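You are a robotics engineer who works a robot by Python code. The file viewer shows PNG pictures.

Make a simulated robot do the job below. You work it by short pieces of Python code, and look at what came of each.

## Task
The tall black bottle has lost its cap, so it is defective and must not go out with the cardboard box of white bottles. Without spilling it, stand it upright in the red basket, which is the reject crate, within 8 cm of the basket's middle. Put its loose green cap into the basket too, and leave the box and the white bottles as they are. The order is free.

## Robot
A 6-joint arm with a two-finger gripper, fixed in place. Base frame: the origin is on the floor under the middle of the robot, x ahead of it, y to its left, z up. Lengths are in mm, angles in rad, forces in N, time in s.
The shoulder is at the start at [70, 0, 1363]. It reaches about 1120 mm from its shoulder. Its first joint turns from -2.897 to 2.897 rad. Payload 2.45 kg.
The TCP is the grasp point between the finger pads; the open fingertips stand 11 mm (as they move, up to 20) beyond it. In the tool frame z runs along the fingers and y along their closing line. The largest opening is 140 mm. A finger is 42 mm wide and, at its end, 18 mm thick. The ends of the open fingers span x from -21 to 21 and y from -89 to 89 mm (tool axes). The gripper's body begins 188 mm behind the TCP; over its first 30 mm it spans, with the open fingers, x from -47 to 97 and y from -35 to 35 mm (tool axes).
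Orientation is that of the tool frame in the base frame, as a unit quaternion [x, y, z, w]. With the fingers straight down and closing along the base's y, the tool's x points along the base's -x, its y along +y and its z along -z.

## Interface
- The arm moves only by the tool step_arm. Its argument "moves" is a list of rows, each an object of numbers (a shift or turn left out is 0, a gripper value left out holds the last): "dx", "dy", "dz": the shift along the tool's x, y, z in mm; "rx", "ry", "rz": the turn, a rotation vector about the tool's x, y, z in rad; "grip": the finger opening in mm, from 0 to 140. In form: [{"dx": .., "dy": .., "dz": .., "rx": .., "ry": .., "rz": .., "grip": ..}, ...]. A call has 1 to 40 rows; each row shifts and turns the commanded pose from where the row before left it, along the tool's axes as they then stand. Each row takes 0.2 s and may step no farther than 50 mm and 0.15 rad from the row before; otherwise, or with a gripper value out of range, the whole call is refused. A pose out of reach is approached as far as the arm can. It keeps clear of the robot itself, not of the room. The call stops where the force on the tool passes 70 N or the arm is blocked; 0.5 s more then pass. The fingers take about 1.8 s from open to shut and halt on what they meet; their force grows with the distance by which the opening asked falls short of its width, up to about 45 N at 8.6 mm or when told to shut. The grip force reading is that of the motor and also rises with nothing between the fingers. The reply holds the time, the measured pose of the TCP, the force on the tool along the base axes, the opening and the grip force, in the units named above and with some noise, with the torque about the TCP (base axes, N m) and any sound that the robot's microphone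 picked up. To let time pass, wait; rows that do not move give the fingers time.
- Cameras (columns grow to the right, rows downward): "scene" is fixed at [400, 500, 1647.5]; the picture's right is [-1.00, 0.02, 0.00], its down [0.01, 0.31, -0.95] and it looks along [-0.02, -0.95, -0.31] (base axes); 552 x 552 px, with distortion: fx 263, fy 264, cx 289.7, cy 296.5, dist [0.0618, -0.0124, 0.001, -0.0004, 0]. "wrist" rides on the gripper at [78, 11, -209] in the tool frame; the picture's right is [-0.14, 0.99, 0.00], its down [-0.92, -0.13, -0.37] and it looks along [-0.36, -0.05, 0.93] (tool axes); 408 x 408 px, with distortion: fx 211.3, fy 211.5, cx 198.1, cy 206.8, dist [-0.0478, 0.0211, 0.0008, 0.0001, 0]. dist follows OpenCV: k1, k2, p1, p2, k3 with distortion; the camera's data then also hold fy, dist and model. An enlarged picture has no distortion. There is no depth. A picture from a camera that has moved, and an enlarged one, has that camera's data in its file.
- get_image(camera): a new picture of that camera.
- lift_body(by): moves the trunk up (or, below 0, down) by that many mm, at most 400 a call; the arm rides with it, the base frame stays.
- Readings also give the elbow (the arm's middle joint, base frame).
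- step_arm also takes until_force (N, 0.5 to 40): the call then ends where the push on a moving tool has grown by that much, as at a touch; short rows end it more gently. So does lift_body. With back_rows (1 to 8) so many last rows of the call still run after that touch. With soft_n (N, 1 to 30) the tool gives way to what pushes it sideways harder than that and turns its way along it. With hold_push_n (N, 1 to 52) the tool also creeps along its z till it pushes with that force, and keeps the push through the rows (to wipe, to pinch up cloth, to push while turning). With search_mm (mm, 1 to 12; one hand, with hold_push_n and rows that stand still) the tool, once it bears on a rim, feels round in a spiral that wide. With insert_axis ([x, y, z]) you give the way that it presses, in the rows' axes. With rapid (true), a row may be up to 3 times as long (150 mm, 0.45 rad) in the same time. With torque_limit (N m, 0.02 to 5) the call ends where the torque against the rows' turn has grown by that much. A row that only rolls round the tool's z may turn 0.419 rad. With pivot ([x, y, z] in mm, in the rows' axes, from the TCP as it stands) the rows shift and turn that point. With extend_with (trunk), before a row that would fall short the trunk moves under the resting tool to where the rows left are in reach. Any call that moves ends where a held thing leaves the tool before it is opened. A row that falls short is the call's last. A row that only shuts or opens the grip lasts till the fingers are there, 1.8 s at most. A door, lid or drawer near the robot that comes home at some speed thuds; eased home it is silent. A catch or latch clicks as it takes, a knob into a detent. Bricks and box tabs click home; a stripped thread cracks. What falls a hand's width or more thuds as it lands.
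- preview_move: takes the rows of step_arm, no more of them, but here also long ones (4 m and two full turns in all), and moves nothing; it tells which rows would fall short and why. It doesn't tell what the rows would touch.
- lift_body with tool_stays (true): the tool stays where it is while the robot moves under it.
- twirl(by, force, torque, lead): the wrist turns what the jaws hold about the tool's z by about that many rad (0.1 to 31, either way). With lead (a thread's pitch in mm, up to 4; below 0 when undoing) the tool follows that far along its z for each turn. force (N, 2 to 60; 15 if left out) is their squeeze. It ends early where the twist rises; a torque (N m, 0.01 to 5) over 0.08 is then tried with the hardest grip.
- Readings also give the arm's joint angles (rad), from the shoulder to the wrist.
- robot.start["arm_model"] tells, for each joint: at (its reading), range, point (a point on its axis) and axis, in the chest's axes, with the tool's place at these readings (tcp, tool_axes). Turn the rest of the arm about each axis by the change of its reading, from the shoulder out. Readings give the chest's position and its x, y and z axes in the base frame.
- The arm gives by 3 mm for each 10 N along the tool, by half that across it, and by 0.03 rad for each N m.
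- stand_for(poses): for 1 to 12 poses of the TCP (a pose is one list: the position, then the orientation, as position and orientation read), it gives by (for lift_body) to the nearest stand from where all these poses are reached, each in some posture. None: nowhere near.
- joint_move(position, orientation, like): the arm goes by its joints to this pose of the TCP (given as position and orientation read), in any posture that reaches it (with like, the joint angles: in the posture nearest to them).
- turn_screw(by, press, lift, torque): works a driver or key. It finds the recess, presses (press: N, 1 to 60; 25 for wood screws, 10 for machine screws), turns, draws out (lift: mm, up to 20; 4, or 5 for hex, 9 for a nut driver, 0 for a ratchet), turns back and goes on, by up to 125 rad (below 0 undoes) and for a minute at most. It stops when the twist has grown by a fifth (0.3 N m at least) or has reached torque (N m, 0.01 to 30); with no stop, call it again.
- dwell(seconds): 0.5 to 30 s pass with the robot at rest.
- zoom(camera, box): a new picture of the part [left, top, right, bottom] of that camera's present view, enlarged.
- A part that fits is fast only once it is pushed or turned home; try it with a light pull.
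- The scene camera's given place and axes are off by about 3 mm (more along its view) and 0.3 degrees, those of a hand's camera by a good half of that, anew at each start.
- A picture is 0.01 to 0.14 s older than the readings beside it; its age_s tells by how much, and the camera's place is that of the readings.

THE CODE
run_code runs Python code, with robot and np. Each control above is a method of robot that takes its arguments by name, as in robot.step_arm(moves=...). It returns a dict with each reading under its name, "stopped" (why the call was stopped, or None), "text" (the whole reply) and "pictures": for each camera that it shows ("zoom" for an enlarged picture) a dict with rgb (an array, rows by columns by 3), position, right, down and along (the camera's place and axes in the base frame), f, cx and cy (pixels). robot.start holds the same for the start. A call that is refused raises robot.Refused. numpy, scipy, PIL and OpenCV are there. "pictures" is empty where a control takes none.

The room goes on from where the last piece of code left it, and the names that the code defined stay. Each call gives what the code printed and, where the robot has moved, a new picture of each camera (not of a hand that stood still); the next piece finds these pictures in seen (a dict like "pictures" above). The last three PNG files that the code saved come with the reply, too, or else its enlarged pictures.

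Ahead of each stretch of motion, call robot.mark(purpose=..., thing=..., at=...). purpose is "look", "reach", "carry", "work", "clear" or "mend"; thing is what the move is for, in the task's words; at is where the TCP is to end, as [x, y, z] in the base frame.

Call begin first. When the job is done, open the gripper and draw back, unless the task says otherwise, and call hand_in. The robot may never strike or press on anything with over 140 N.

Request:
begin()

```text
The code runs in /workdir/runs/start0.
clock: 0.0
position: [-113.4, -491.9, 1349.5]
orientation: [0.0, 1.0, 0.0, 0.0]
force: [0.7, -0.1, -0.1]
torque: [-0.03, 0.01, -0.01]
opening: 139.9
grasp_force: 0.1
joint angles: [1.927, 0.265, 0.0, 1.632, 0.0, 1.244, -1.927]
elbow: [17.6, -137.4, 1752.4]
trunk travel left (down, up): [-173.0, 57.0]
chest position: [40.2, -0.0, 1363.0]
chest axes: [[1.0, 0.0, 0.0], [0.0, 1.0, 0.0], [0.0, 0.0, 1.0]]
at 0 s; pictures: scene, wrist
```

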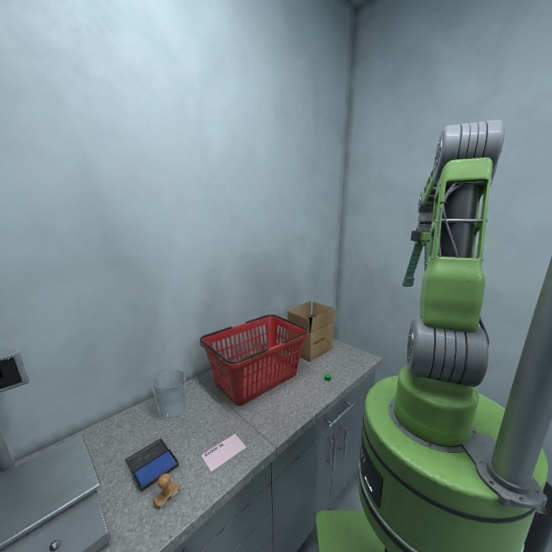

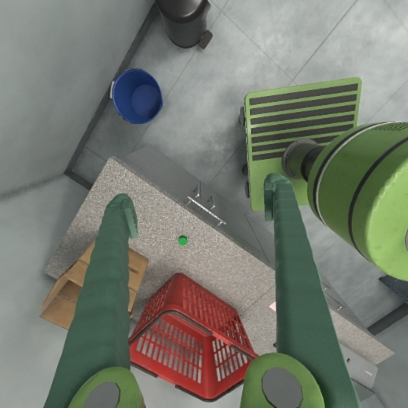

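```python
from PIL import Image
import cv2, json
print({k:v for k,v in robot.start.items() if k not in ('pictures',)})
for c,p in robot.start['pictures'].items():
    print(c,{k:v for k,v in p.items() if k!='rgb'})
z=robot.zoom(camera='scene',box=[265,285,355,375]); z1=z['pictures']['zoom']
print({k:v for k,v in z1.items() if k!='rgb'}, z1['rgb'].shape)
Image.fromarray(z1['rgb']).save('a.png')
z=robot.zoom(camera='scene',box=[185,270,385,470]); z2=z['pictures']['zoom']
Image.fromarray(z2['rgb']).save('b.png')
z=robot.zoom(camera='wrist',box=[25,210,175,360]); z3=z['pictures']['zoom']
Image.fromarray(z3['rgb']).save('c.png')
```

```text
{'stopped': None, 'text': 'clock: 0.0\nposition: [-113.4, -491.9, 1349.5]\norientation: [0.0, 1.0, 0.0, 0.0]\nforce: [0.7, -0.1, -0.1]\ntorque: [-0.03, 0.01, -0.01]\nopening: 139.9\ngrasp_force: 0.1\njoint angles: [1.927, 0.265, 0.0, 1.632, 0.0, 1.244, -1.927]\nelbow: [17.6, -137.4, 1752.4]\ntrunk travel left (down, up): [-173.0, 57.0]\nchest position: [40.2, -0.0, 1363.0]\nchest axes: [[1.0, 0.0, 0.0], [0.0, 1.0, 0.0], [0.0, 0.0, 1.0]]', 'clock': 0.0, 'position': [-113.4, -491.9, 1349.5], 'orientation': [0.0, 1.0, 0.0, 0.0], 'force': [0.7, -0.1, -0.1], 'torque': [-0.03, 0.01, -0.01], 'opening': 139.9, 'grasp_force': 0.1, 'joint angles': [1.927, 0.265, 0.0, 1.632, 0.0, 1.244, -1.927], 'elbow': [17.6, -137.4, 1752.4], 'trunk travel left (down, up)': [-173.0, 57.0], 'chest position': [40.2, -0.0, 1363.0], 'chest axes': [[1.0, 0.0, 0.0], [0.0, 1.0, 0.0], [0.0, 0.0, 1.0]], 'arm_model': {'at': [1.92737, 0.26546, 0.0, 1.63188, 0.0, 1.24425, -1.92737], 'range': [[-2.86234, 2.86234], [-1.46608, 2.05949], [0.0, 0.0], [0.03491, 2.56563], [-2.86234, 2.86234], [-2.00713, 2.00713], [-3.00197, 3.00197]], 'point': [[30.0, 0.0, -175.0], [30.0, 0.0, 0.0],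 [18.6, -30.7, 120.4], [-21.6, -138.5, 390.9], [-66.7, -259.6, 389.4], [-153.1, -491.4, 305.7], [-153.1, -491.4, 235.7]], 'axis': [[0.0, 0.0, -1.0], [0.9371, -0.3491, 0.0], [0.0, 0.0, 0.0], [0.9371, -0.3491, 0.0], [-0.3307, -0.8876, -0.3208], [0.9371, -0.3491, -0.0001], [-0.0001, 0.0, -1.0]], 'slides': [False, False, False, False, False, False, False], 'tcp': [-153.1, -491.4, -14.3], 'tool_axes': [[-1.0, 0.0, 0.0001], [0.0, 1.0, 0.0], [-0.0001, 0.0, -1.0]]}}
scene {'position': array([ 400. ,  500. , 1647.5]), 'right': array([-0.9999,  0.017 ,  0.    ]), 'down': array([ 0.0052,  0.3077, -0.9515]), 'along': array([-0.0162, -0.9513, -0.3078]), 'f': 263.0, 'cx': 289.7, 'cy': 296.5, 'fy': 264.0, 'dist': array([ 0.0618, -0.0124,  0.001 , -0.0004,  0.    ]), 'model': 'radial', 'age_s': 0.048}
wrist {'position': array([-192. , -480.4, 1557.4]), 'right': array([ 1.381e-01,  9.904e-01, -6.000e-04]), 'down': array([ 0.9209, -0.1282,  0.3681]), 'along': array([ 0.3645, -0.0514, -0.9298]), 'f': 211.3, 'cx': 198.1, 'cy': 206.8, 'fy': 211.5, 'dist': array([-0.0478,  0.0211,  0.0008,  0.0001,  0.    ]), 'model': 'radial', 'age_s': 0.035}
{'position': array([ 400. ,  500. , 1647.5]), 'right': array([-0.9999,  0.017 ,  0.    ]), 'down': array([ 0.0052,  0.3077, -0.9515]), 'along': array([-0.0162, -0.9513, -0.3078]), 'f': 1617.5, 'cx': 151.6, 'cy': 72.3, 'age_s': 0.048} (552, 552, 3)
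at 0 s; pictures: a.png, b.png, c.png
```

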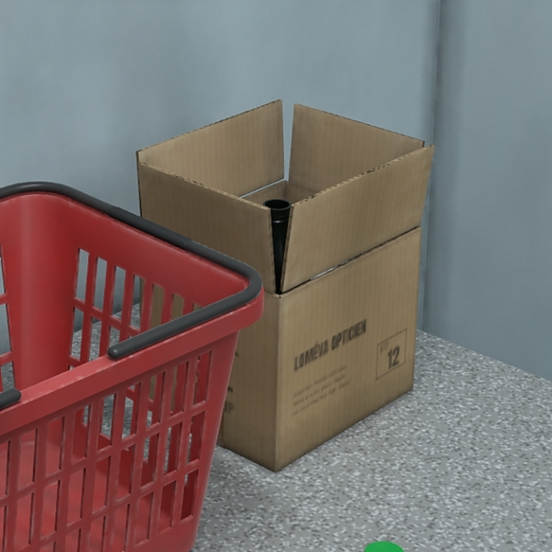

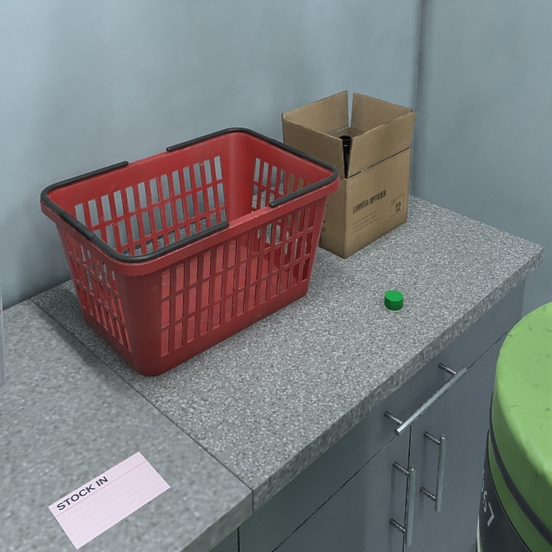

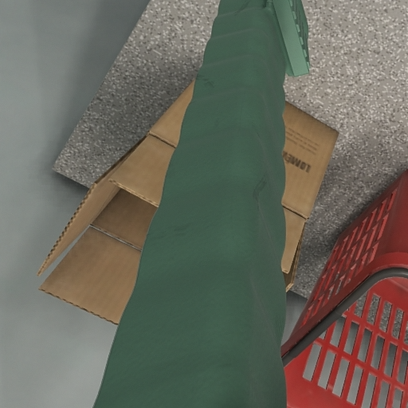

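```python
from scipy.spatial.transform import Rotation as Rot
def ray(p,u,v):
    if 'dist' in p and p.get('dist') is not None:
        K=np.array([[p['f'],0,p['cx']],[0,p.get('fy',p['f']),p['cy']],[0,0,1]])
        x,y=cv2.undistortPointsIter(np.array([[[u,v]]],float),K,np.array(p['dist'],float),None,None,(3,100,1e-9))[0,0]
    else:
        x=(u-p['cx'])/p['f']; y=(v-p['cy'])/p['f']
    d=x*np.array(p['right'])+y*np.array(p['down'])+np.array(p['along'])
    return np.array(p['position'],float), d/np.linalg.norm(d)
def proj(p,P):
    P=np.atleast_2d(np.array(P,float))-np.array(p['position'])
    c=np.stack([P@p['right'],P@p['down'],P@p['along']],1)
    if 'dist' in p and p.get('dist') is not None:
        K=np.array([[p['f'],0,p['cx']],[0,p.get('fy',p['f']),p['cy']],[0,0,1]])
        return cv2.projectPoints(c,np.zeros(3),np.zeros(3),K,np.array(p['dist'],float))[0][:,0]
    return np.stack([p['cx']+p['f']*c[:,0]/c[:,2],p['cy']+p['f']*c[:,1]/c[:,2]],1)
def tri(*obs):
    A=np.zeros((3,3));b=np.zeros(3);rs=[]
    for p,u,v in obs:
        o,d=ray(p,u,v);M=np.eye(3)-np.outer(d,d);A+=M;b+=M@o;rs.append((o,M))
    X=np.linalg.solve(A,b)
    return X.round(1),[round(float(np.linalg.norm(M@(X-o))),1) for o,M in rs]
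def onz(p,u,v,z):
    o,d=ray(p,u,v);return (o+d*(z-o[2])/d[2]).round(1)
def Z(cam,box,name=None,scale=1):
    p=robot.zoom(camera=cam,box=box)['pictures']['zoom']
    if name:
        im=Image.fromarray(p['rgb'])
        if scale!=1: im=im.resize((im.width*scale,im.height*scale),Image.BICUBIC)
        im.save(name)
    return p
S0=robot.start['pictures']['scene'];W0=robot.start['pictures']['wrist']
print('cap',tri((S0,327.5,376.5),(W0,183,240)))
sc=Z('scene',[307,357,347,397],'a.png')
wc=Z('wrist',[163,220,203,260],'b.png')
wb=Z('wrist',[115,258,265,408],'c.png',2)
```

```text
cap (array([ 196.1, -592.1,  886.7]), [4.0, 4.0])
at 0 s; pictures: a.png, b.png, c.png
```

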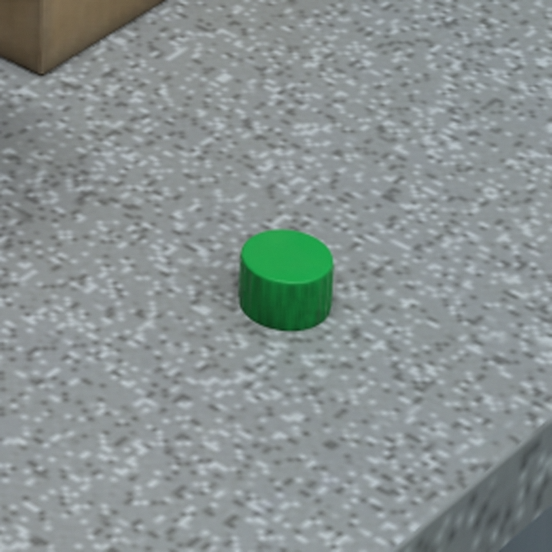

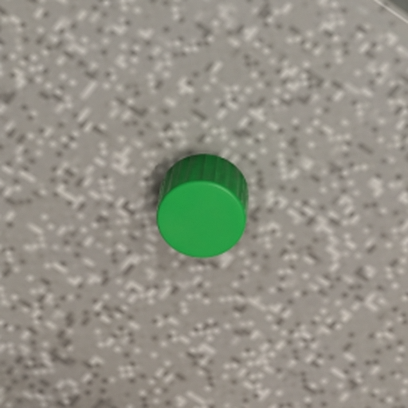

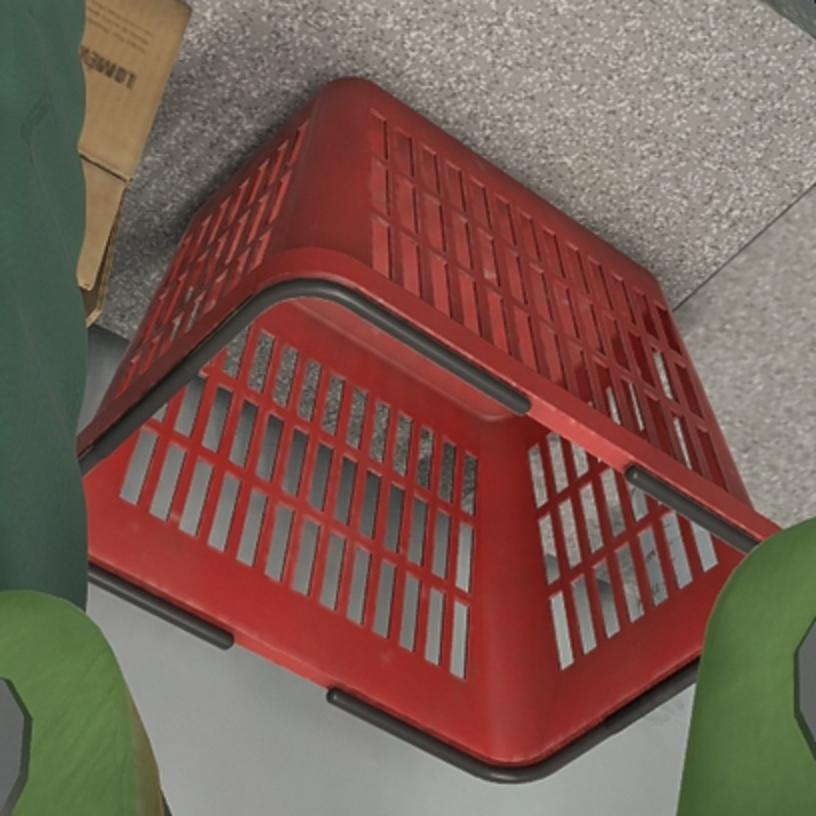

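```python
print('cap top',tri((sc,287,256),(wc,202,219)))
print('box bottom corner',tri((z1,276,472),(z3,338,131)))
print('box fold corner',tri((z1,279,294),(z3,306,219)))
# handle ends
for n,a,b in [('near L',(271,205),(526,407)),('near R',(227,225),(630,473)),('far L',(167,149),(232,641)),('far R',(127,163),(331,695))]:
    print(n,tri((z2,*a),(wb,b[0]/2,b[1]/2)))
print('counter corner',tri((z2,543,247),(W0,110,157)))
print('flap',tri((z1,434,145),(z3,108,180)), tri((z1,282,99),(z3,39,289)), tri((z1,294,104),(z3,38,274)))
print('cap dia',93/sc['f']*np.dot(np.array([196,-592,895])-sc['position'],sc['along']), 90/wc['f']*np.dot(np.array([196,-592,895])-wc['position'],wc['along']))
sb=Z('scene',[298,306,323,331],'a.png')
sk=Z('scene',[195,300,315,420],'b.png',2)
```

```text
cap top (array([ 196.4, -591.8,  894. ]), [2.1, 2.1])
box bottom corner (array([ 267.6, -739.4,  874.8]), [3.1, 3.1])
box fold corner (array([ 269.3, -740.2, 1045.9]), [3.2, 3.2])
near L (array([ 408.4, -522.1, 1106.8]), [2.8, 2.8])
near R (array([ 474. , -466.8, 1104.5]), [1.8, 1.8])
far L (array([ 599.4, -736.5, 1107.2]), [5.1, 5.1])
far R (array([ 662.7, -682.1, 1106.4]), [3.3, 3.3])
counter corner (array([-131.5, -775.5,  876.5]), [2.8, 2.8])
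flap (array([ 119.2, -871.2, 1131.3]), [2.0, 2.0]) (array([ 245.3, -996.3, 1132.1]), [3.2, 3.2]) (array([ 232.7, -997.6, 1125.5]), [4.2, 4.2])
cap dia 32.505057953516456 31.98824276864316
at 0 s; pictures: a.png, b.png
```

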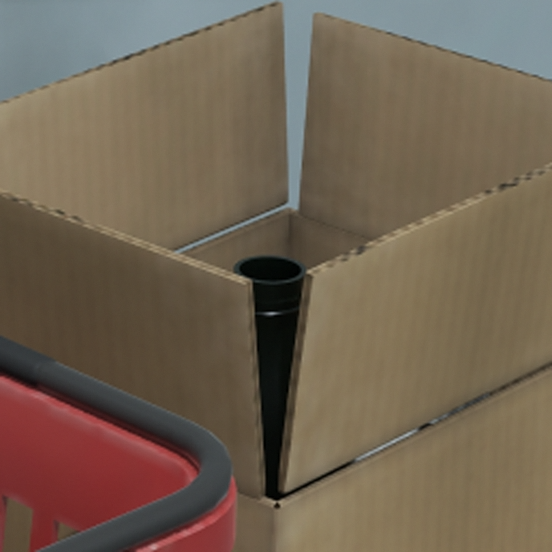

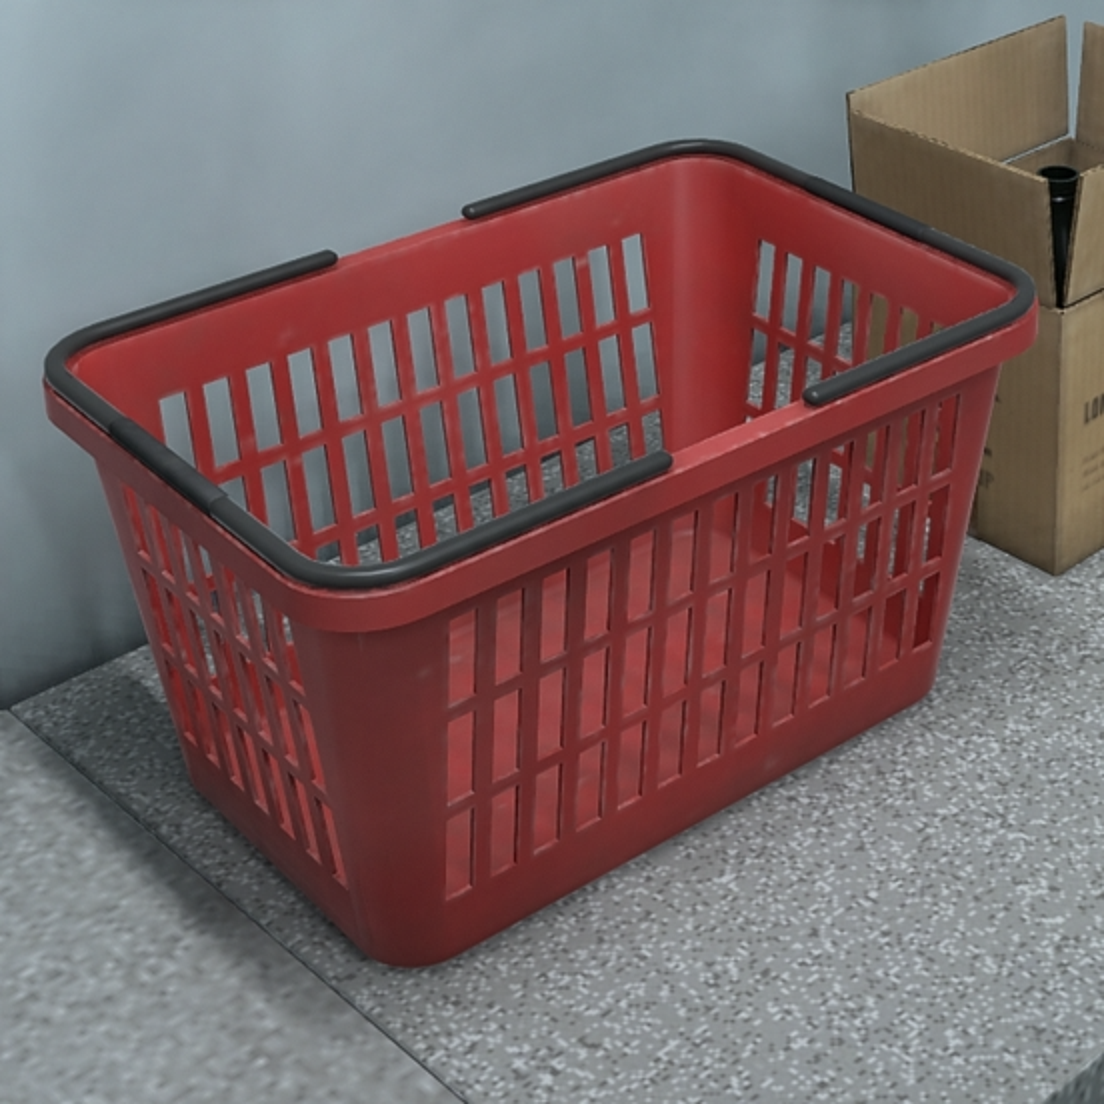

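```python
print('fold near',onz(sb,277,503,1046),'far',onz(sb,291,208,1046),'right',onz(z1,421,227,1046))
print('bottom right',onz(z1,413,388,875), onz(z1,276,472,875))
for n,uv in [('L',(137,151)),('nearL',(270,209)),('nearR',(292,205)),('R',(434,145)),('R2',(424,141)),('farL',(282,99)),('farR',(294,104))]:
    print(n,onz(z1,*uv,1130))
for zz in (1040,1060,1080,1100,1120):
    P=onz(sb,269,268,zz);print(zz,P,71/sb['f']*np.dot(P-sb['position'],sb['along']))
for uv in [(50,365),(690,143),(1028,290),(340,578),(165,462),(865,205)]:
    print(uv,onz(sk,uv[0]/2,uv[1]/2,1106))
print('wall',onz(sk,4,355,875),onz(sk,73,322,875), onz(z3,52,168,875))
```

```text
fold near [ 270.3 -742.  1046. ] far [  240.4 -1005.5  1046. ] right [ 125.1 -886.2 1046. ]
bottom right [ 123.3 -890.8  875. ] [ 269.4 -743.5  875. ]
L [ 389.9 -868.6 1130. ]
nearL [ 281.4 -731.8 1130. ]
nearR [ 262.4 -740.  1130. ]
R [ 118.7 -879.5 1130. ]
R2 [ 126.  -890.1 1130. ]
farL [  245.3 -1011.4  1130. ]
farR [ 234.9 -996.1 1130. ]
1040 [ 253.2 -958.9 1040. ] 27.187475862487563
1060 [ 258.  -910.9 1060. ] 26.29290999295929
1080 [ 262.8 -862.8 1080. ] 25.396704309403
1100 [ 267.7 -814.8 1100. ] 24.502110514943315
1120 [ 272.5 -766.8 1120. ] 23.60754464541504
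(50, 365) [ 777.7 -567.4 1106. ]
(690, 143) [ 483.8 -849.4 1106. ]
(1028, 290) [ 298.7 -643.3 1106. ]
(340, 578) [ 601.7 -375.2 1106. ]
(165, 462) [ 697.9 -472.  1106. ]
(865, 205) [ 381.1 -754.9 1106. ]
wall [ 840.1 -621.6  875. ] [ 783.  -682.5  875. ] [  270. -1178.   875.]
at 0 s; pictures: none, as the robot has not moved
```

```python
f1=Z('scene',[370,200,470,300],'a.png')
f2=Z('wrist',[85,180,165,260],'b.png')
f3=Z('wrist',[240,160,320,240],'c.png')
```

```text
at 0 s; pictures: a.png, b.png, c.png
```

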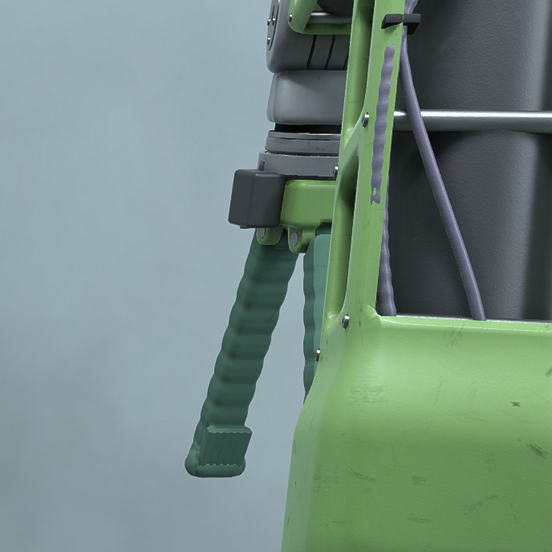

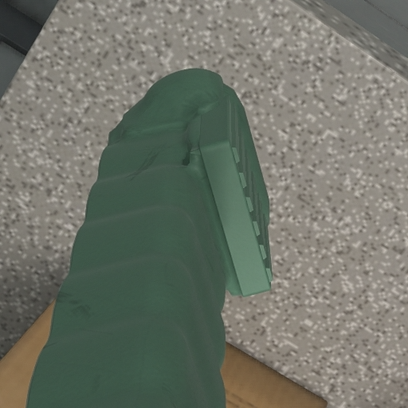

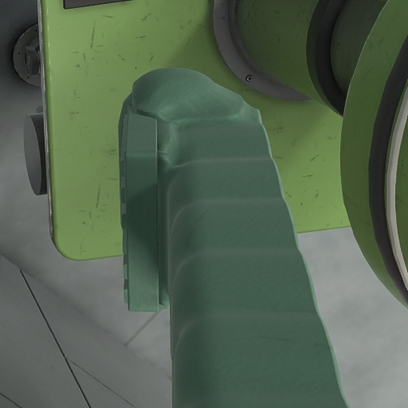

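```python
R0=Rot.from_quat([0,1,0,0])
def RY(deg): return Rot.from_euler('z',deg,degrees=True)*R0
cur={'p':np.array(robot.start['position'],float),'R':Rot.from_quat(robot.start['orientation'])}
def blend(pts,r):
    pts=[np.array(p,float) for p in pts];out=[pts[0]]
    rs=r if hasattr(r,'__len__') else [r]*(len(pts)-2)
    for i in range(1,len(pts)-1):
        a,b,c=pts[i-1],pts[i],pts[i+1]
        la,lc=np.linalg.norm(a-b),np.linalg.norm(c-b)
        ra=min(rs[i-1],la*(1 if i==1 else .5));rc=min(rs[i-1],lc*(1 if i==len(pts)-2 else .5))
        A=b+(a-b)/la*ra;C=b+(c-b)/lc*rc
        for t in np.linspace(0,1,25): out.append((1-t)**2*A+2*t*(1-t)*b+t*t*C)
    out.append(pts[-1]);return np.array(out)
def plan(wps,R1=None,grip=None,vmax=42,acc=14,r=60,rot_span=(0,1),start=None,g0=None,grip_span=(0,1)):
    p0,Ra=(cur['p'],cur['R']) if start is None else start
    R1=Ra if R1 is None else R1
    path=blend([p0]+list(wps),r)
    s=np.r_[0,np.cumsum(np.linalg.norm(np.diff(path,axis=0),axis=1))];L=s[-1]
    rv=(Ra.inv()*R1).as_rotvec()
    n=1
    while True:
        v=np.array([min(vmax,acc*(i+.7),acc*(n-i-.3)) for i in range(n)])
        if v.sum()>=L and np.linalg.norm(rv)*v.max()/v.sum()/(rot_span[1]-rot_span[0])<0.14: break
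        n+=1
    f=np.cumsum(v)/v.sum()
    rows=[];pp=p0;Rp=Ra;P=[]
    for fi in f:
        p=np.array([np.interp(fi*L,s,path[:,k]) for k in range(3)])
        t=np.clip((fi-rot_span[0])/(rot_span[1]-rot_span[0]),0,1)
        Rn=Ra*Rot.from_rotvec(rv*t)
        d=Rp.inv().apply(p-pp);w=(Rp.inv()*Rn).as_rotvec()
        row=dict(zip(['dx','dy','dz','rx','ry','rz'],map(float,np.r_[d,w])))
        if grip is not None and fi>=grip_span[0]: row['grip']=float(grip)
        rows.append(row);pp=p;Rp=Rn;P.append(p)
    return rows,np.array(P),Rp
def go(wps,R1=None,opts={},**k):
    rows,P,Rn=plan(wps,R1,**k)
    res=robot.step_arm(moves=rows,**opts)
    if res['stopped']: cur['p']=np.array(res['position']);cur['R']=Rot.from_quat(res['orientation'])
    else: cur['p']=P[-1];cur['R']=Rn
    print(len(rows),'rows; target',P[-1].round(1));print(res['text']);return res
YB=-49.7
u=np.array([np.cos(np.radians(40.3)),np.sin(np.radians(40.3)),0]);nrm=np.array([-u[1],u[0],0])
BC=np.array([538,-606,0.])
q=list(RY(YB).as_quat())
print(robot.stand_for(poses=[[196,-592,897]+q,list(BC+u*-105+[0,0,903])+q,list(BC+u*-105+[0,0,1170])+q,[261,-873,1060]+q,[261,-873,1350]+q,list(BC+[0,0,1350])+q,list(BC+[0,0,1060])+q])['text'])
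rows,P,_=plan([[186,-588,1200],[196,-592,975]],RY(YB),grip=70,r=150,rot_span=(0,.7))
print(P.round(0));print(robot.preview_move(moves=rows)['text'])
```

```text
by: None
[[-105. -495. 1345.]
 [ -85. -501. 1336.]
 [ -54. -511. 1320.]
 [ -19. -522. 1302.]
 [  16. -533. 1285.]
 [  51. -545. 1267.]
 [  85. -556. 1248.]
 [ 117. -566. 1224.]
 [ 144. -575. 1195.]
 [ 165. -581. 1162.]
 [ 180. -586. 1124.]
 [ 189. -589. 1085.]
 [ 193. -591. 1044.]
 [ 195. -591. 1008.]
 [ 196. -592.  984.]
 [ 196. -592.  975.]]
every row is in reach
at 0 s; pictures: scene, wrist
```

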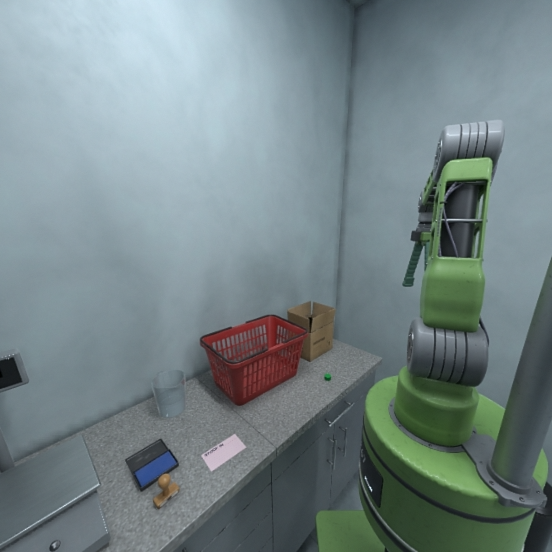

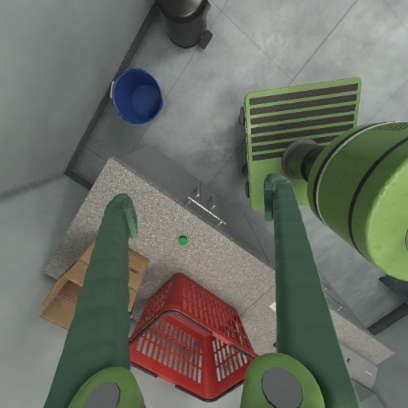

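```python
def RT(yaw,tilt): return RY(yaw)*Rot.from_euler('y',-tilt,degrees=True)
print(RT(-78,30).as_matrix().round(2))
def ok(p,R): return robot.stand_for(poses=[list(map(float,p))+list(map(float,R.as_quat()))])['text']
for p,R in [([196,-592,897],RY(-50)),([463,-656,903],RY(-70)),([463,-656,1170],RY(-70))]: print(p,ok(p,R))
for t in (22,25,28,30,35):
    print(t,[ok(p,RT(-78,t)) for p in ([261,-873,1055],[261,-873,1250],[261,-873,1345])],[ok(p,RT(-55,t)) for p in ([538,-606,1345],[538,-606,1060])])
for uv in [(400,967),(932,693),(192,785)]:
    P=onz(sk,uv[0]/2,uv[1]/2,875);print(P,(P-BC)@u,(P-BC)@nrm)
for uv in [(350,77),(655,275),(190,215)]:
    P=onz(wb,uv[0]/2,uv[1]/2,875);print(P,(P-BC)@u,(P-BC)@nrm)
```

```text
[[-0.18  0.98  0.1 ]
 [ 0.85  0.21 -0.49]
 [-0.5   0.   -0.87]]
[196, -592, 897] by: 0.0
[463, -656, 903] by: None
[463, -656, 1170] by: None
22 ['by: None', 'by: None', 'by: None'] ['by: 0.0', 'by: 0.0']
25 ['by: 0.0', 'by: None', 'by: None'] ['by: 0.0', 'by: 0.0']
28 ['by: 0.0', 'by: 0.0', 'by: None'] ['by: 0.0', 'by: 0.0']
30 ['by: 0.0', 'by: 0.0', 'by: None'] ['by: 0.0', 'by: 0.0']
35 ['by: 0.0', 'by: 0.0', 'by: 0.0'] ['by: 0.0', 'by: 0.0']
[ 598.4 -420.6  875. ] 165.97999223485874 102.33260564314885
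[ 347.  -628.7  875. ] -160.35177896676393 106.22427680240563
[ 726.2 -555.7  875. ] 176.06770555810468 -83.36361952017543
[ 343.3 -632.8  875. ] -165.8254898826308 105.49045883484206
[ 573.4 -419.8  875. ] 147.43071581607492 119.1124847946669
[ 458.7 -782.2  875. ] -174.4439576946111 -83.09173017720086
at 0 s; pictures: scene, wrist
```

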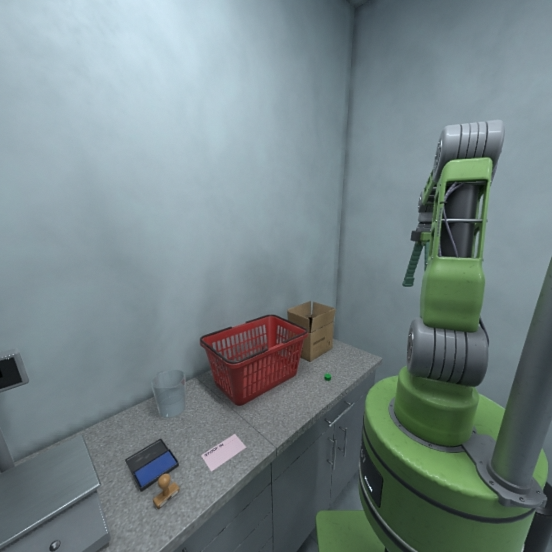

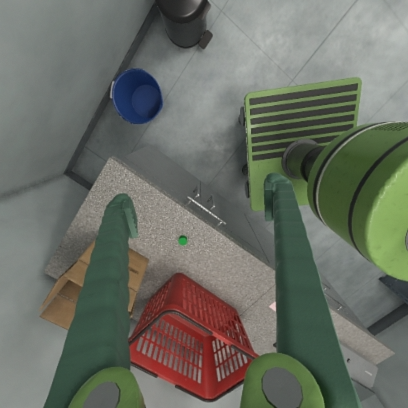

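```python
def longrows(poses,start=None):
    pp,Rp=(cur['p'],cur['R']) if start is None else start;rows=[]
    for p,Rn in poses:
        p=np.array(p,float);d=Rp.inv().apply(p-pp);w=(Rp.inv()*Rn).as_rotvec()
        rows.append(dict(zip(['dx','dy','dz','rx','ry','rz'],map(float,np.r_[d,w]))));pp,Rp=p,Rn
    return rows
def pv(poses): return robot.preview_move(moves=longrows(poses))['text']
def wr(p,R): 
    w=np.array(p,float)-R.apply([0,0,320]);return round(float(np.linalg.norm(w-[70,0,1363])))
for uu,nn,t in [(-90,10,0),(-90,30,0),(-90,50,0),(95,10,0),(95,25,0),(95,40,0)]:
    c=BC+u*uu+nrm*nn;R=RT(-50,t)
    print(uu,nn,c.round(),wr(c+[0,0,1165],R),wr(c+[0,0,903],R),pv([([196,-592,1165],RY(-50)),(c+[0,0,1165],R),(c+[0,0,903],R)]))
for t in (28,30,32,35,38):
    R=RT(-78,t);print(t,wr([261,-873,1345],R),pv([([261,-873,1200],R),([261,-873,1055],R),([261,-873,1345],R)]))
```

```text
-90 10 [ 463. -657.    0.] 775 778 every row is in reach
-90 30 [ 450. -641.    0.] 755 758 every row is in reach
-90 50 [ 437. -626.    0.] 736 739 every row is in reach
95 10 [ 604. -537.    0.] 767 770 every row is in reach
95 25 [ 594. -525.    0.] 752 755 every row is in reach
95 40 [ 585. -514.    0.] 738 741 every row is in reach
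28 789 every row is in reach
30 778 every row is in reach
32 767 every row is in reach
35 751 every row is in reach
38 735 every row is in reach
at 0 s; pictures: scene, wrist
```

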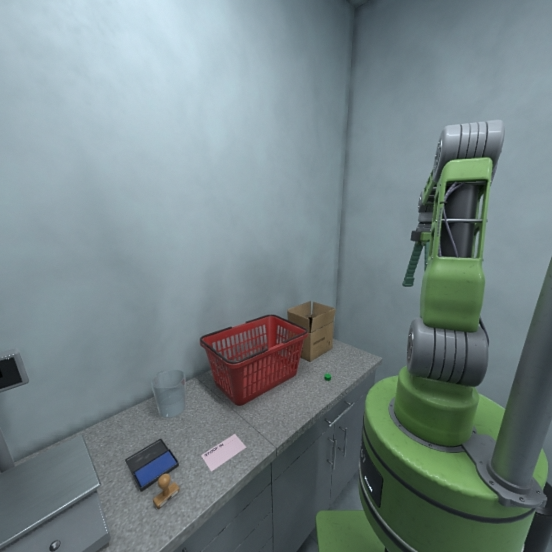

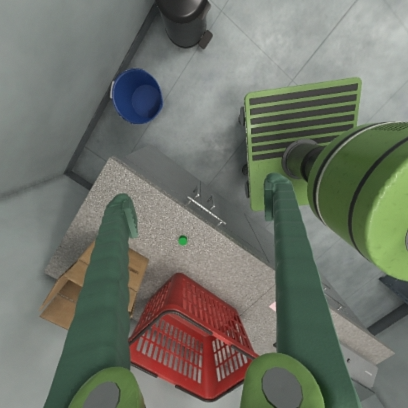

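```python
robot.mark(purpose='reach',thing='green cap',at=[196,-592,898])
r1=go([[190,-590,1190],[196,-592,950]],RY(-75),grip=66,r=150,rot_span=(0,.85))
print(r1['pictures'].keys())
```

```text
17 rows; target [ 196. -592.  950.]
clock: 3.9
position: [196.3, -591.2, 949.1]
orientation: [0.609, 0.793, 0.001, -0.001]
force: [0.5, -0.5, 0.1]
torque: [0.0, -0.02, 0.01]
opening: 66.5
grasp_force: 0.1
joint angles: [1.361, 0.958, 0.0, 1.609, 0.003, 0.578, -0.056]
elbow: [143.4, -355.1, 1568.0]
joints allow a turn about the tool's z of: [2.967, -2.967]
trunk travel left (down, up): [-173.0, 57.0]
chest position: [40.2, -0.0, 1363.0]
chest axes: [[1.0, 0.0, 0.0], [0.0, 1.0, 0.0], [0.0, 0.0, 1.0]]
dict_keys([])
at 4 s; pictures: scene, wrist
```

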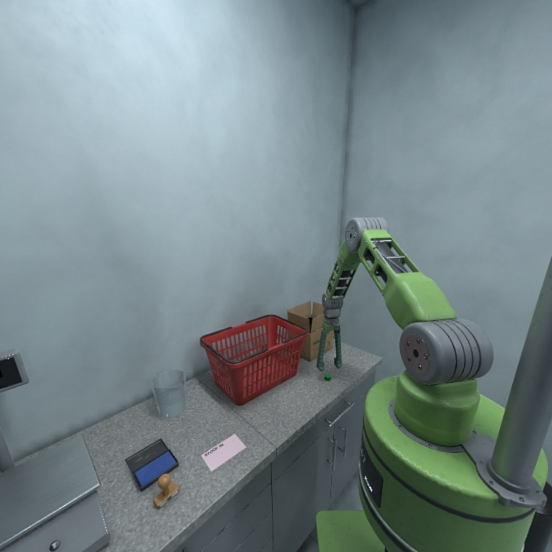

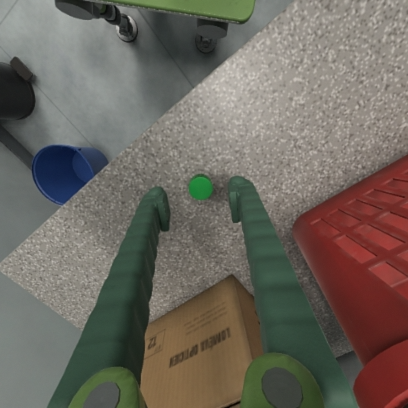

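```python
W1=seen['wrist']
wc1=Z('wrist',[140,135,260,255],'a.png',2)
sc1=Z('scene',[305,340,355,390],'b.png')
def green(p):
    a=p['rgb'].astype(int);m=(a[...,1]-a[...,0]>75)&(a[...,1]>115)&(a[...,0]<70)
    ys,xs=np.nonzero(m);return xs.mean(),ys.mean(),2*np.sqrt(m.sum()/np.pi)
g=green(wc1);print(g,green(wc))
print(tri((wc1,g[0],g[1]),(wc,202,219)),tri((wc1,g[0],g[1]),(sc,287,256)),onz(wc1,g[0],g[1],894))
```

```text
(np.float64(205.1162341840017), np.float64(181.5560797769676), np.float64(77.05268325697726)) (np.float64(201.2142586272279), np.float64(218.24042472506636), np.float64(81.94550237159602))
(array([ 200. , -592.3,  884.2]), [0.0, 0.0]) (array([ 199. , -588.2,  898.3]), [0.3, 0.3]) [ 199.5 -589.5  894. ]
at 4 s; pictures: a.png, b.png
```

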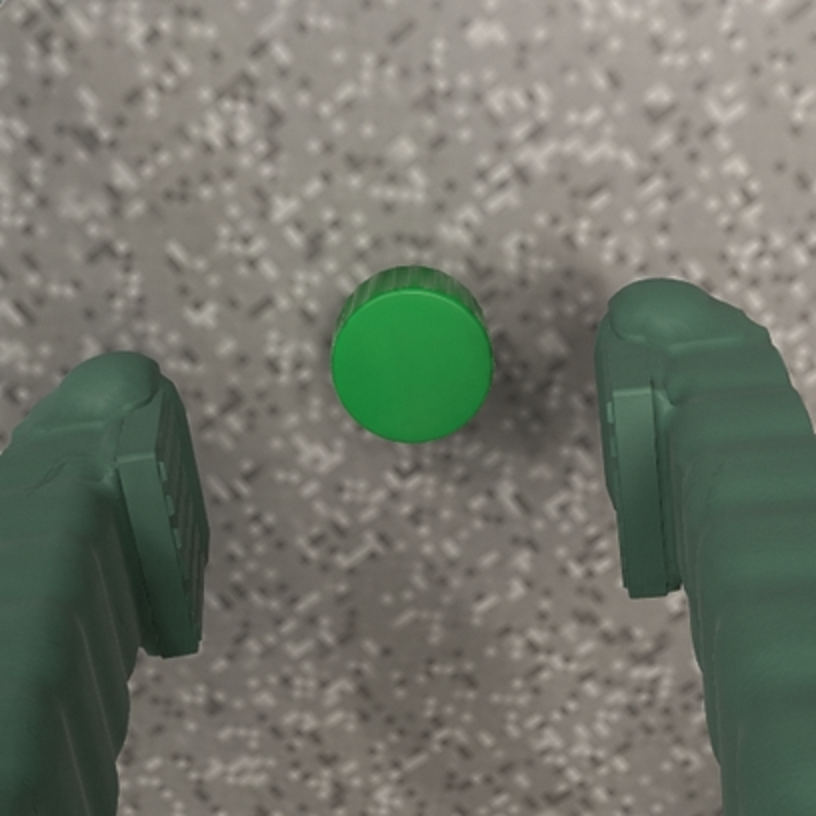

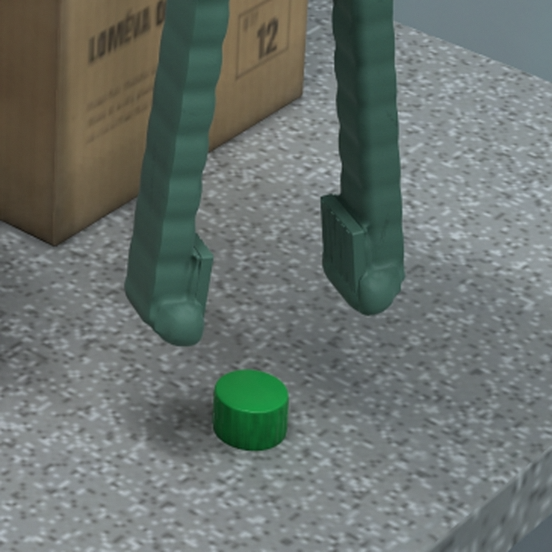

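```python
Pm=np.array(r1['position']);Rm=Rot.from_quat(r1['orientation'])
print(proj(sc1,Pm))
for t in [(12,42,10),(12,-42,10),(15,33,-15),(15,-33,-15),(-15,-33,-15)]:
    print(t,proj(sc1,Pm+Rm.apply(t)).round(),proj(wc1,Pm+Rm.apply(t)).round()*2)
for a,b in [((212,256),(614,392)),((354,233),(133,458)),((321,197),(199,652))]:
    X,e=tri((sc1,*a),(wc1,b[0]/2,b[1]/2));print(Rm.inv().apply(X-Pm).round(1),e)
print(tri((sc1,251,389),(wc1,206,182.5)))
X=np.array([199,-588.5,898.]);
for zz in (898,880,878,876):print(zz,proj(sc1,[199,-588.5,zz]),proj(sc1,[199+3,-588.5+16,zz]))
print('box corner',tri((sc1,55,245),(W1,232,275)),'counter corner',tri((z2,543,247),(W1,-2,266)))
```

```text
[[261.26752398 285.46701141]]
(12, 42, 10) [[181. 336.]] [[644. 344.]]
(12, -42, 10) [[361. 306.]] [[126. 414.]]
(15, 33, -15) [[205. 285.]] [[610. 382.]]
(15, -33, -15) [[348. 262.]] [[152. 442.]]
(-15, -33, -15) [[318. 226.]] [[192. 626.]]
[ 18.5  31.8 -30.7] [0.2, 0.2]
[ 18.5 -32.8 -31. ] [0.3, 0.3]
[-10.  -29.7 -32.7] [1.1, 1.1]
(array([ 199.3, -588.2,  899.3]), [0.4, 0.4])
898 [[250.7422042  391.13083806]] [[249.50463911 413.14004728]]
880 [[248.92257228 426.50172966]] [[247.66839382 448.84288144]]
878 [[248.72136667 430.41286218]] [[247.46536313 452.79048653]]
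876 [[248.52035518 434.32022153]] [[247.26253067 456.73423714]]
box corner (array([ 270.4, -732.2,  881.6]), [0.9, 0.9]) counter corner (array([-126.8, -776.7,  872. ]), [5.6, 5.6])
at 4 s; pictures: none, as the robot has not moved
```

```python
robot.mark(purpose='reach',thing='green cap',at=[199,-590,897])
r2=go([[199,-590,925],[199,-590,897]],grip=50,vmax=10,acc=6,r=15,opts=dict(until_force=4))
sc2=Z('scene',[305,350,355,400],'a.png')
wc2=Z('wrist',[140,145,260,265],'b.png',2)
```

```text
7 rows; target [ 199. -590.  897.]
clock: 6.6
position: [197.8, -589.5, 895.3]
orientation: [0.609, 0.793, 0.002, -0.001]
force: [-0.1, -0.4, 0.3]
torque: [-0.03, 0.0, 0.03]
opening: 50.6
grasp_force: 0.0
joint angles: [1.356, 1.061, 0.0, 1.573, 0.003, 0.511, -0.052]
elbow: [152.0, -375.3, 1532.2]
joints allow a turn about the tool's z of: [2.967, -2.967]
trunk travel left (down, up): [-173.0, 57.0]
chest position: [40.1, -0.0, 1363.0]
chest axes: [[1.0, 0.0, 0.0], [0.0, 1.0, 0.0], [0.0, 0.0, 1.0]]
at 7 s; pictures: scene, wrist, a.png, b.png
```

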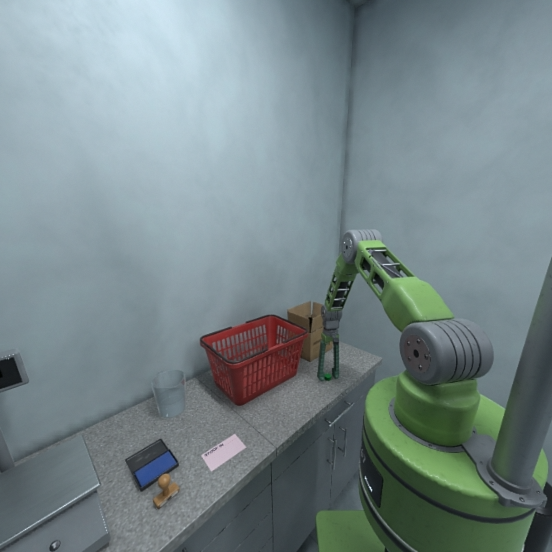

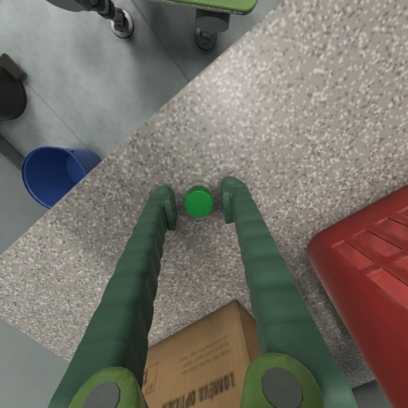

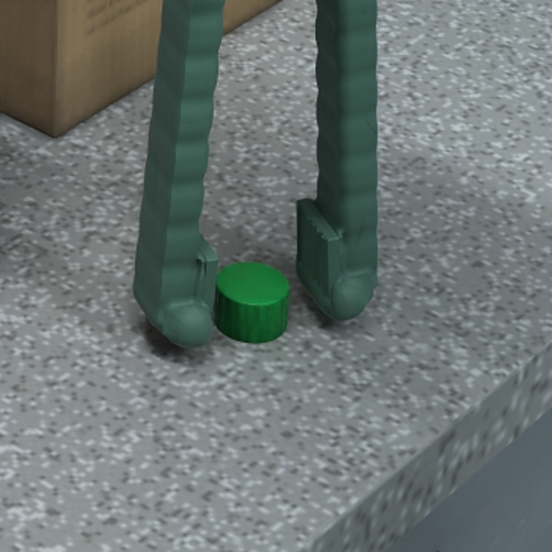

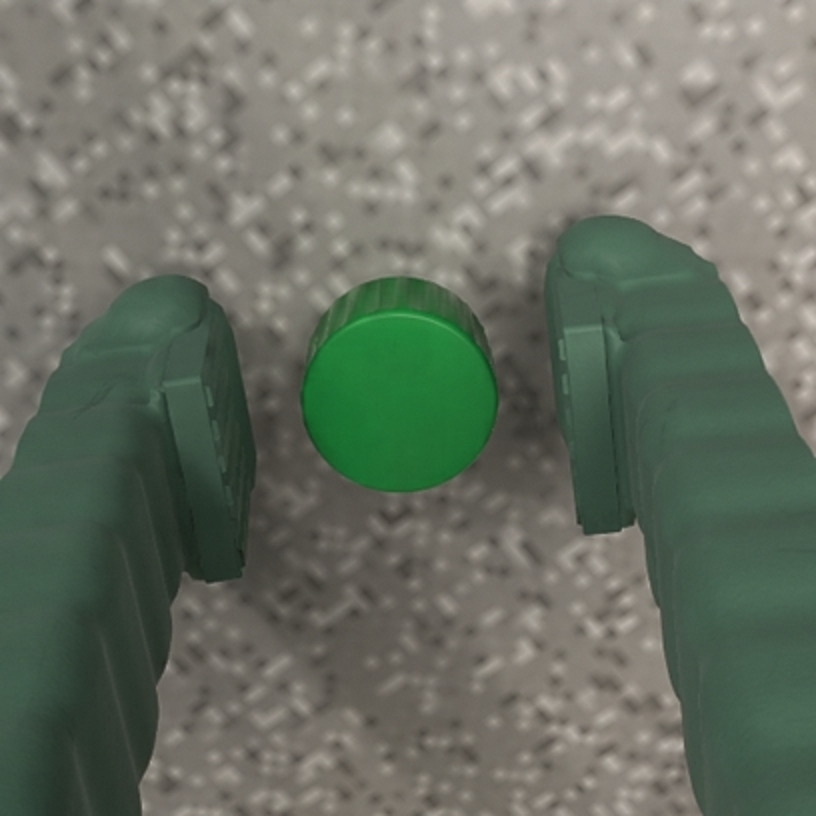

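```python
r3=robot.step_arm(moves=[dict(dz=1.5,grip=25),dict(grip=25),dict(grip=25)]);cur['p']=cur['p']+[0,0,-1.5]
print(r3['text'])
sc2=Z('scene',[305,350,355,400],'a.png')
```

```text
clock: 7.3
position: [198.1, -589.4, 893.9]
orientation: [0.609, 0.793, 0.002, -0.001]
force: [0.0, 0.7, 0.1]
mean force: [-0.04, -0.01, -0.16]
torque: [0.0, 0.01, 0.01]
opening: 31.8
grasp_force: 7.9
joint angles: [1.358, 1.063, 0.0, 1.571, 0.003, 0.511, -0.052]
elbow: [152.0, -375.3, 1532.2]
joints allow a turn about the tool's z of: [2.967, -2.967]
trunk travel left (down, up): [-173.0, 57.0]
chest position: [40.2, -0.0, 1363.0]
chest axes: [[1.0, 0.0, 0.0], [0.0, 1.0, 0.0], [0.0, 0.0, 1.0]]
at 7 s; pictures: scene, wrist, a.png
```

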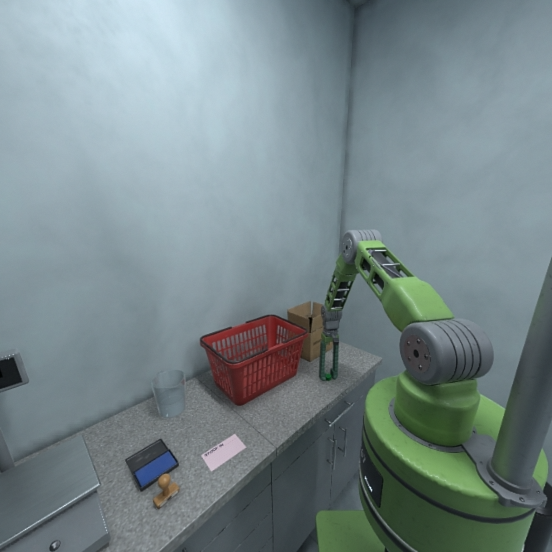

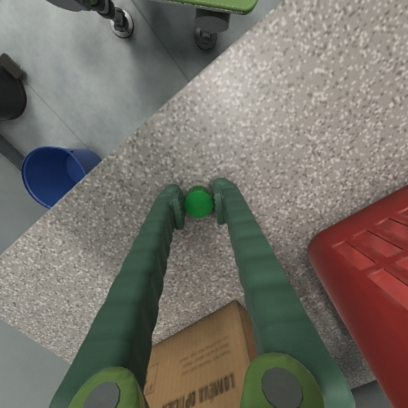

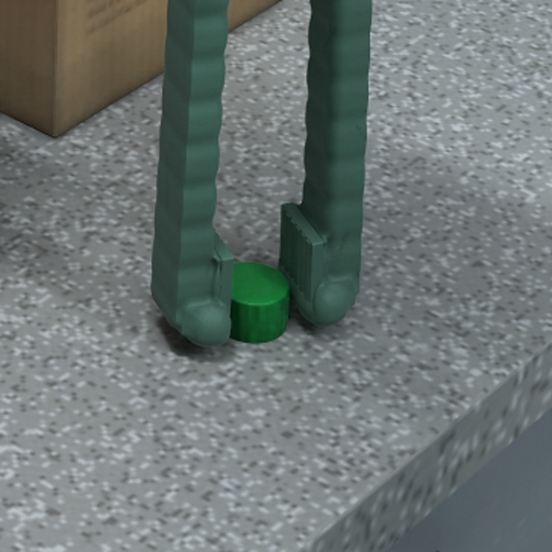

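```python
capxy=BC+u*-100+nrm*15;print(capxy)
robot.mark(purpose='carry',thing='green cap',at=[float(capxy[0]),float(capxy[1]),900])
r4=go([[201,-591,1190],capxy+[0,0,1190],capxy+[0,0,1140]],RY(-90),r=[100,50],rot_span=(.2,1))
wa=Z('wrist',[0,200,200,400],'a.png',2)
wb4=Z('wrist',[140,145,260,265],'b.png')
```

```text
[ 452.03132034 -659.23895301    0.        ]
16 rows; target [ 452.  -659.2 1140. ]
clock: 11.0
position: [451.1, -657.9, 1138.2]
orientation: [0.707, 0.707, 0.0, -0.001]
force: [-0.7, 0.8, 0.0]
torque: [0.01, 0.0, -0.02]
opening: 30.8
grasp_force: 23.7
joint angles: [1.044, 1.058, 0.0, 0.808, -0.002, 1.278, 0.527]
elbow: [263.9, -331.9, 1532.7]
joints allow a turn about the tool's z of: [2.443, -3.491]
trunk travel left (down, up): [-173.0, 57.0]
chest position: [40.1, 0.2, 1363.0]
chest axes: [[1.0, 0.0, 0.0001], [0.0, 1.0, -0.0002], [-0.0001, 0.0002, 1.0]]
at 11 s; pictures: scene, wrist, a.png, b.png
```

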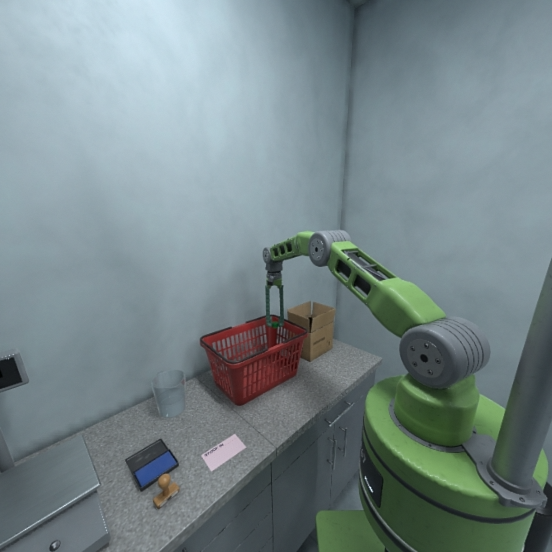

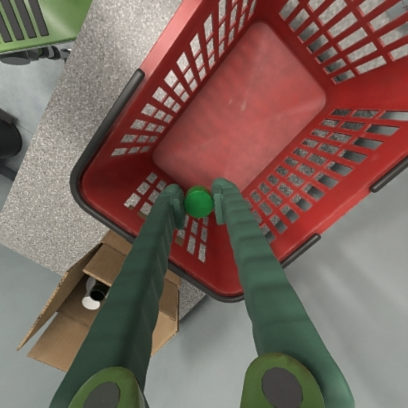

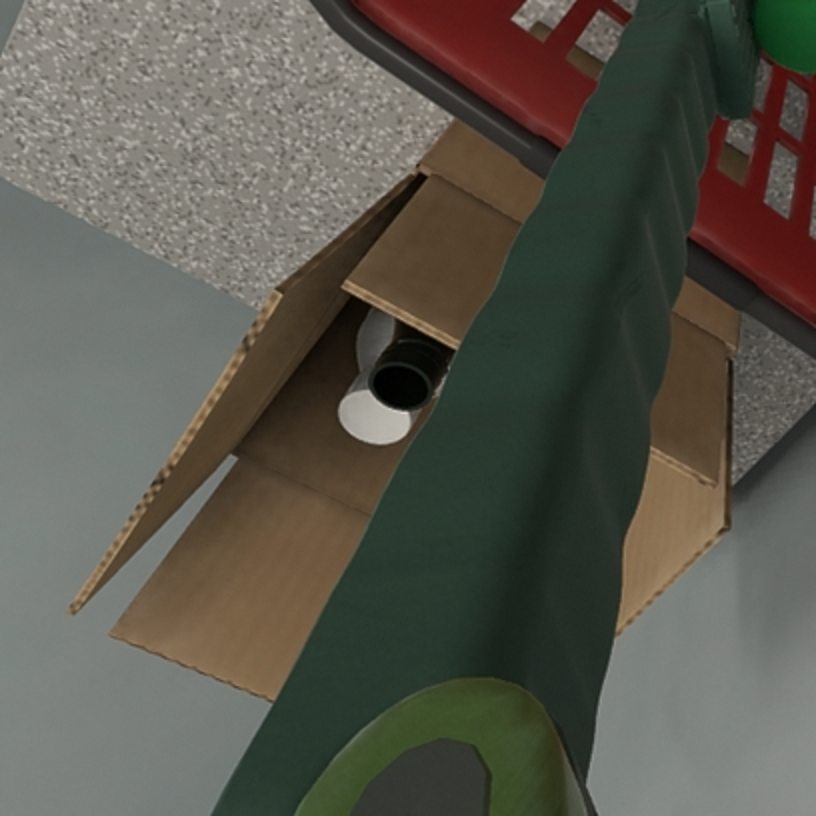

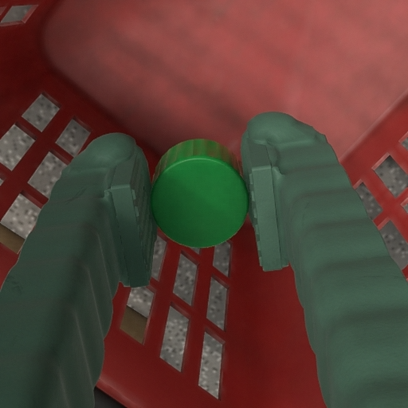

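```python
W4=seen['wrist']
wn=Z('wrist',[72,266,122,316],'a.png',2)
wk=Z('wrist',[60,0,408,348],'b.png',2)
print('mouth',tri((wa,400/2,385/2),(sb,269,268)))
for n,a,b in [('nearL',(270,209),(343,287)),('nearR',(292,205),(277,293)),('R',(434,145),(72,612)),('R2',(424,141),(110,634)),('L',(137,151),(715,485)),('fold near',(279,294),(418,170)),('fold right',(421,227),(232,455))]:
    print(n,tri((z1,*a),(wa,b[0]/2,b[1]/2)))
for uv in [(153,157),(260,22),(326,98)]:
    P=onz(W4,*uv,879);print(P,(P-BC)@u,(P-BC)@nrm)
for n,a,b in [('near L',(271,205),(140,73)),('far L',(167,149),(317,237)),('far R',(127,163),(374,189))]:
    P,e=tri((z2,*a),(W4,*b));print(n,P,e,(P-BC)@u,(P-BC)@nrm)
print(proj(W4,capxy+[0,0,879]),proj(W4,BC+[0,0,879]))
```

```text
mouth (array([ 270.8, -802.7, 1102.6]), [3.0, 3.0])
nearL (array([ 282.5, -739.6, 1124.6]), [2.7, 2.7])
nearR (array([ 264.6, -735.4, 1129.7]), [2.7, 2.7])
R (array([ 119.9, -879.9, 1125.8]), [4.1, 4.1])
R2 (array([ 125.7, -898. , 1123.2]), [3.9, 3.9])
L (array([ 393.7, -819.2, 1146.5]), [4.0, 4.0])
fold near (array([ 273.1, -740.5, 1046.9]), [2.5, 2.5])
fold right (array([ 125.7, -891.4, 1040.6]), [3.4, 3.4])
[ 353.5 -635.1  879. ] -159.5338894126089 97.13906592553525
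[ 595.7 -423.9  879. ] 161.78638147229594 101.56213255983131
[ 724.1 -565.9  879. ] 167.86884631473706 -89.78457794609943
near L [ 410.3 -525.1 1107.9] [0.3, 0.3] -45.06745253974323 144.29492271586685
far L [ 599.3 -738.4 1110. ] [2.6, 2.6] -38.883398196839174 -140.62550033570025
far R [ 662.6 -680.6 1109.6] [1.1, 1.1] 46.777956328602485 -137.48506392230163
[[198.9397225  161.67428791]] [[235.93790042 131.04792946]]
at 11 s; pictures: a.png, b.png
```

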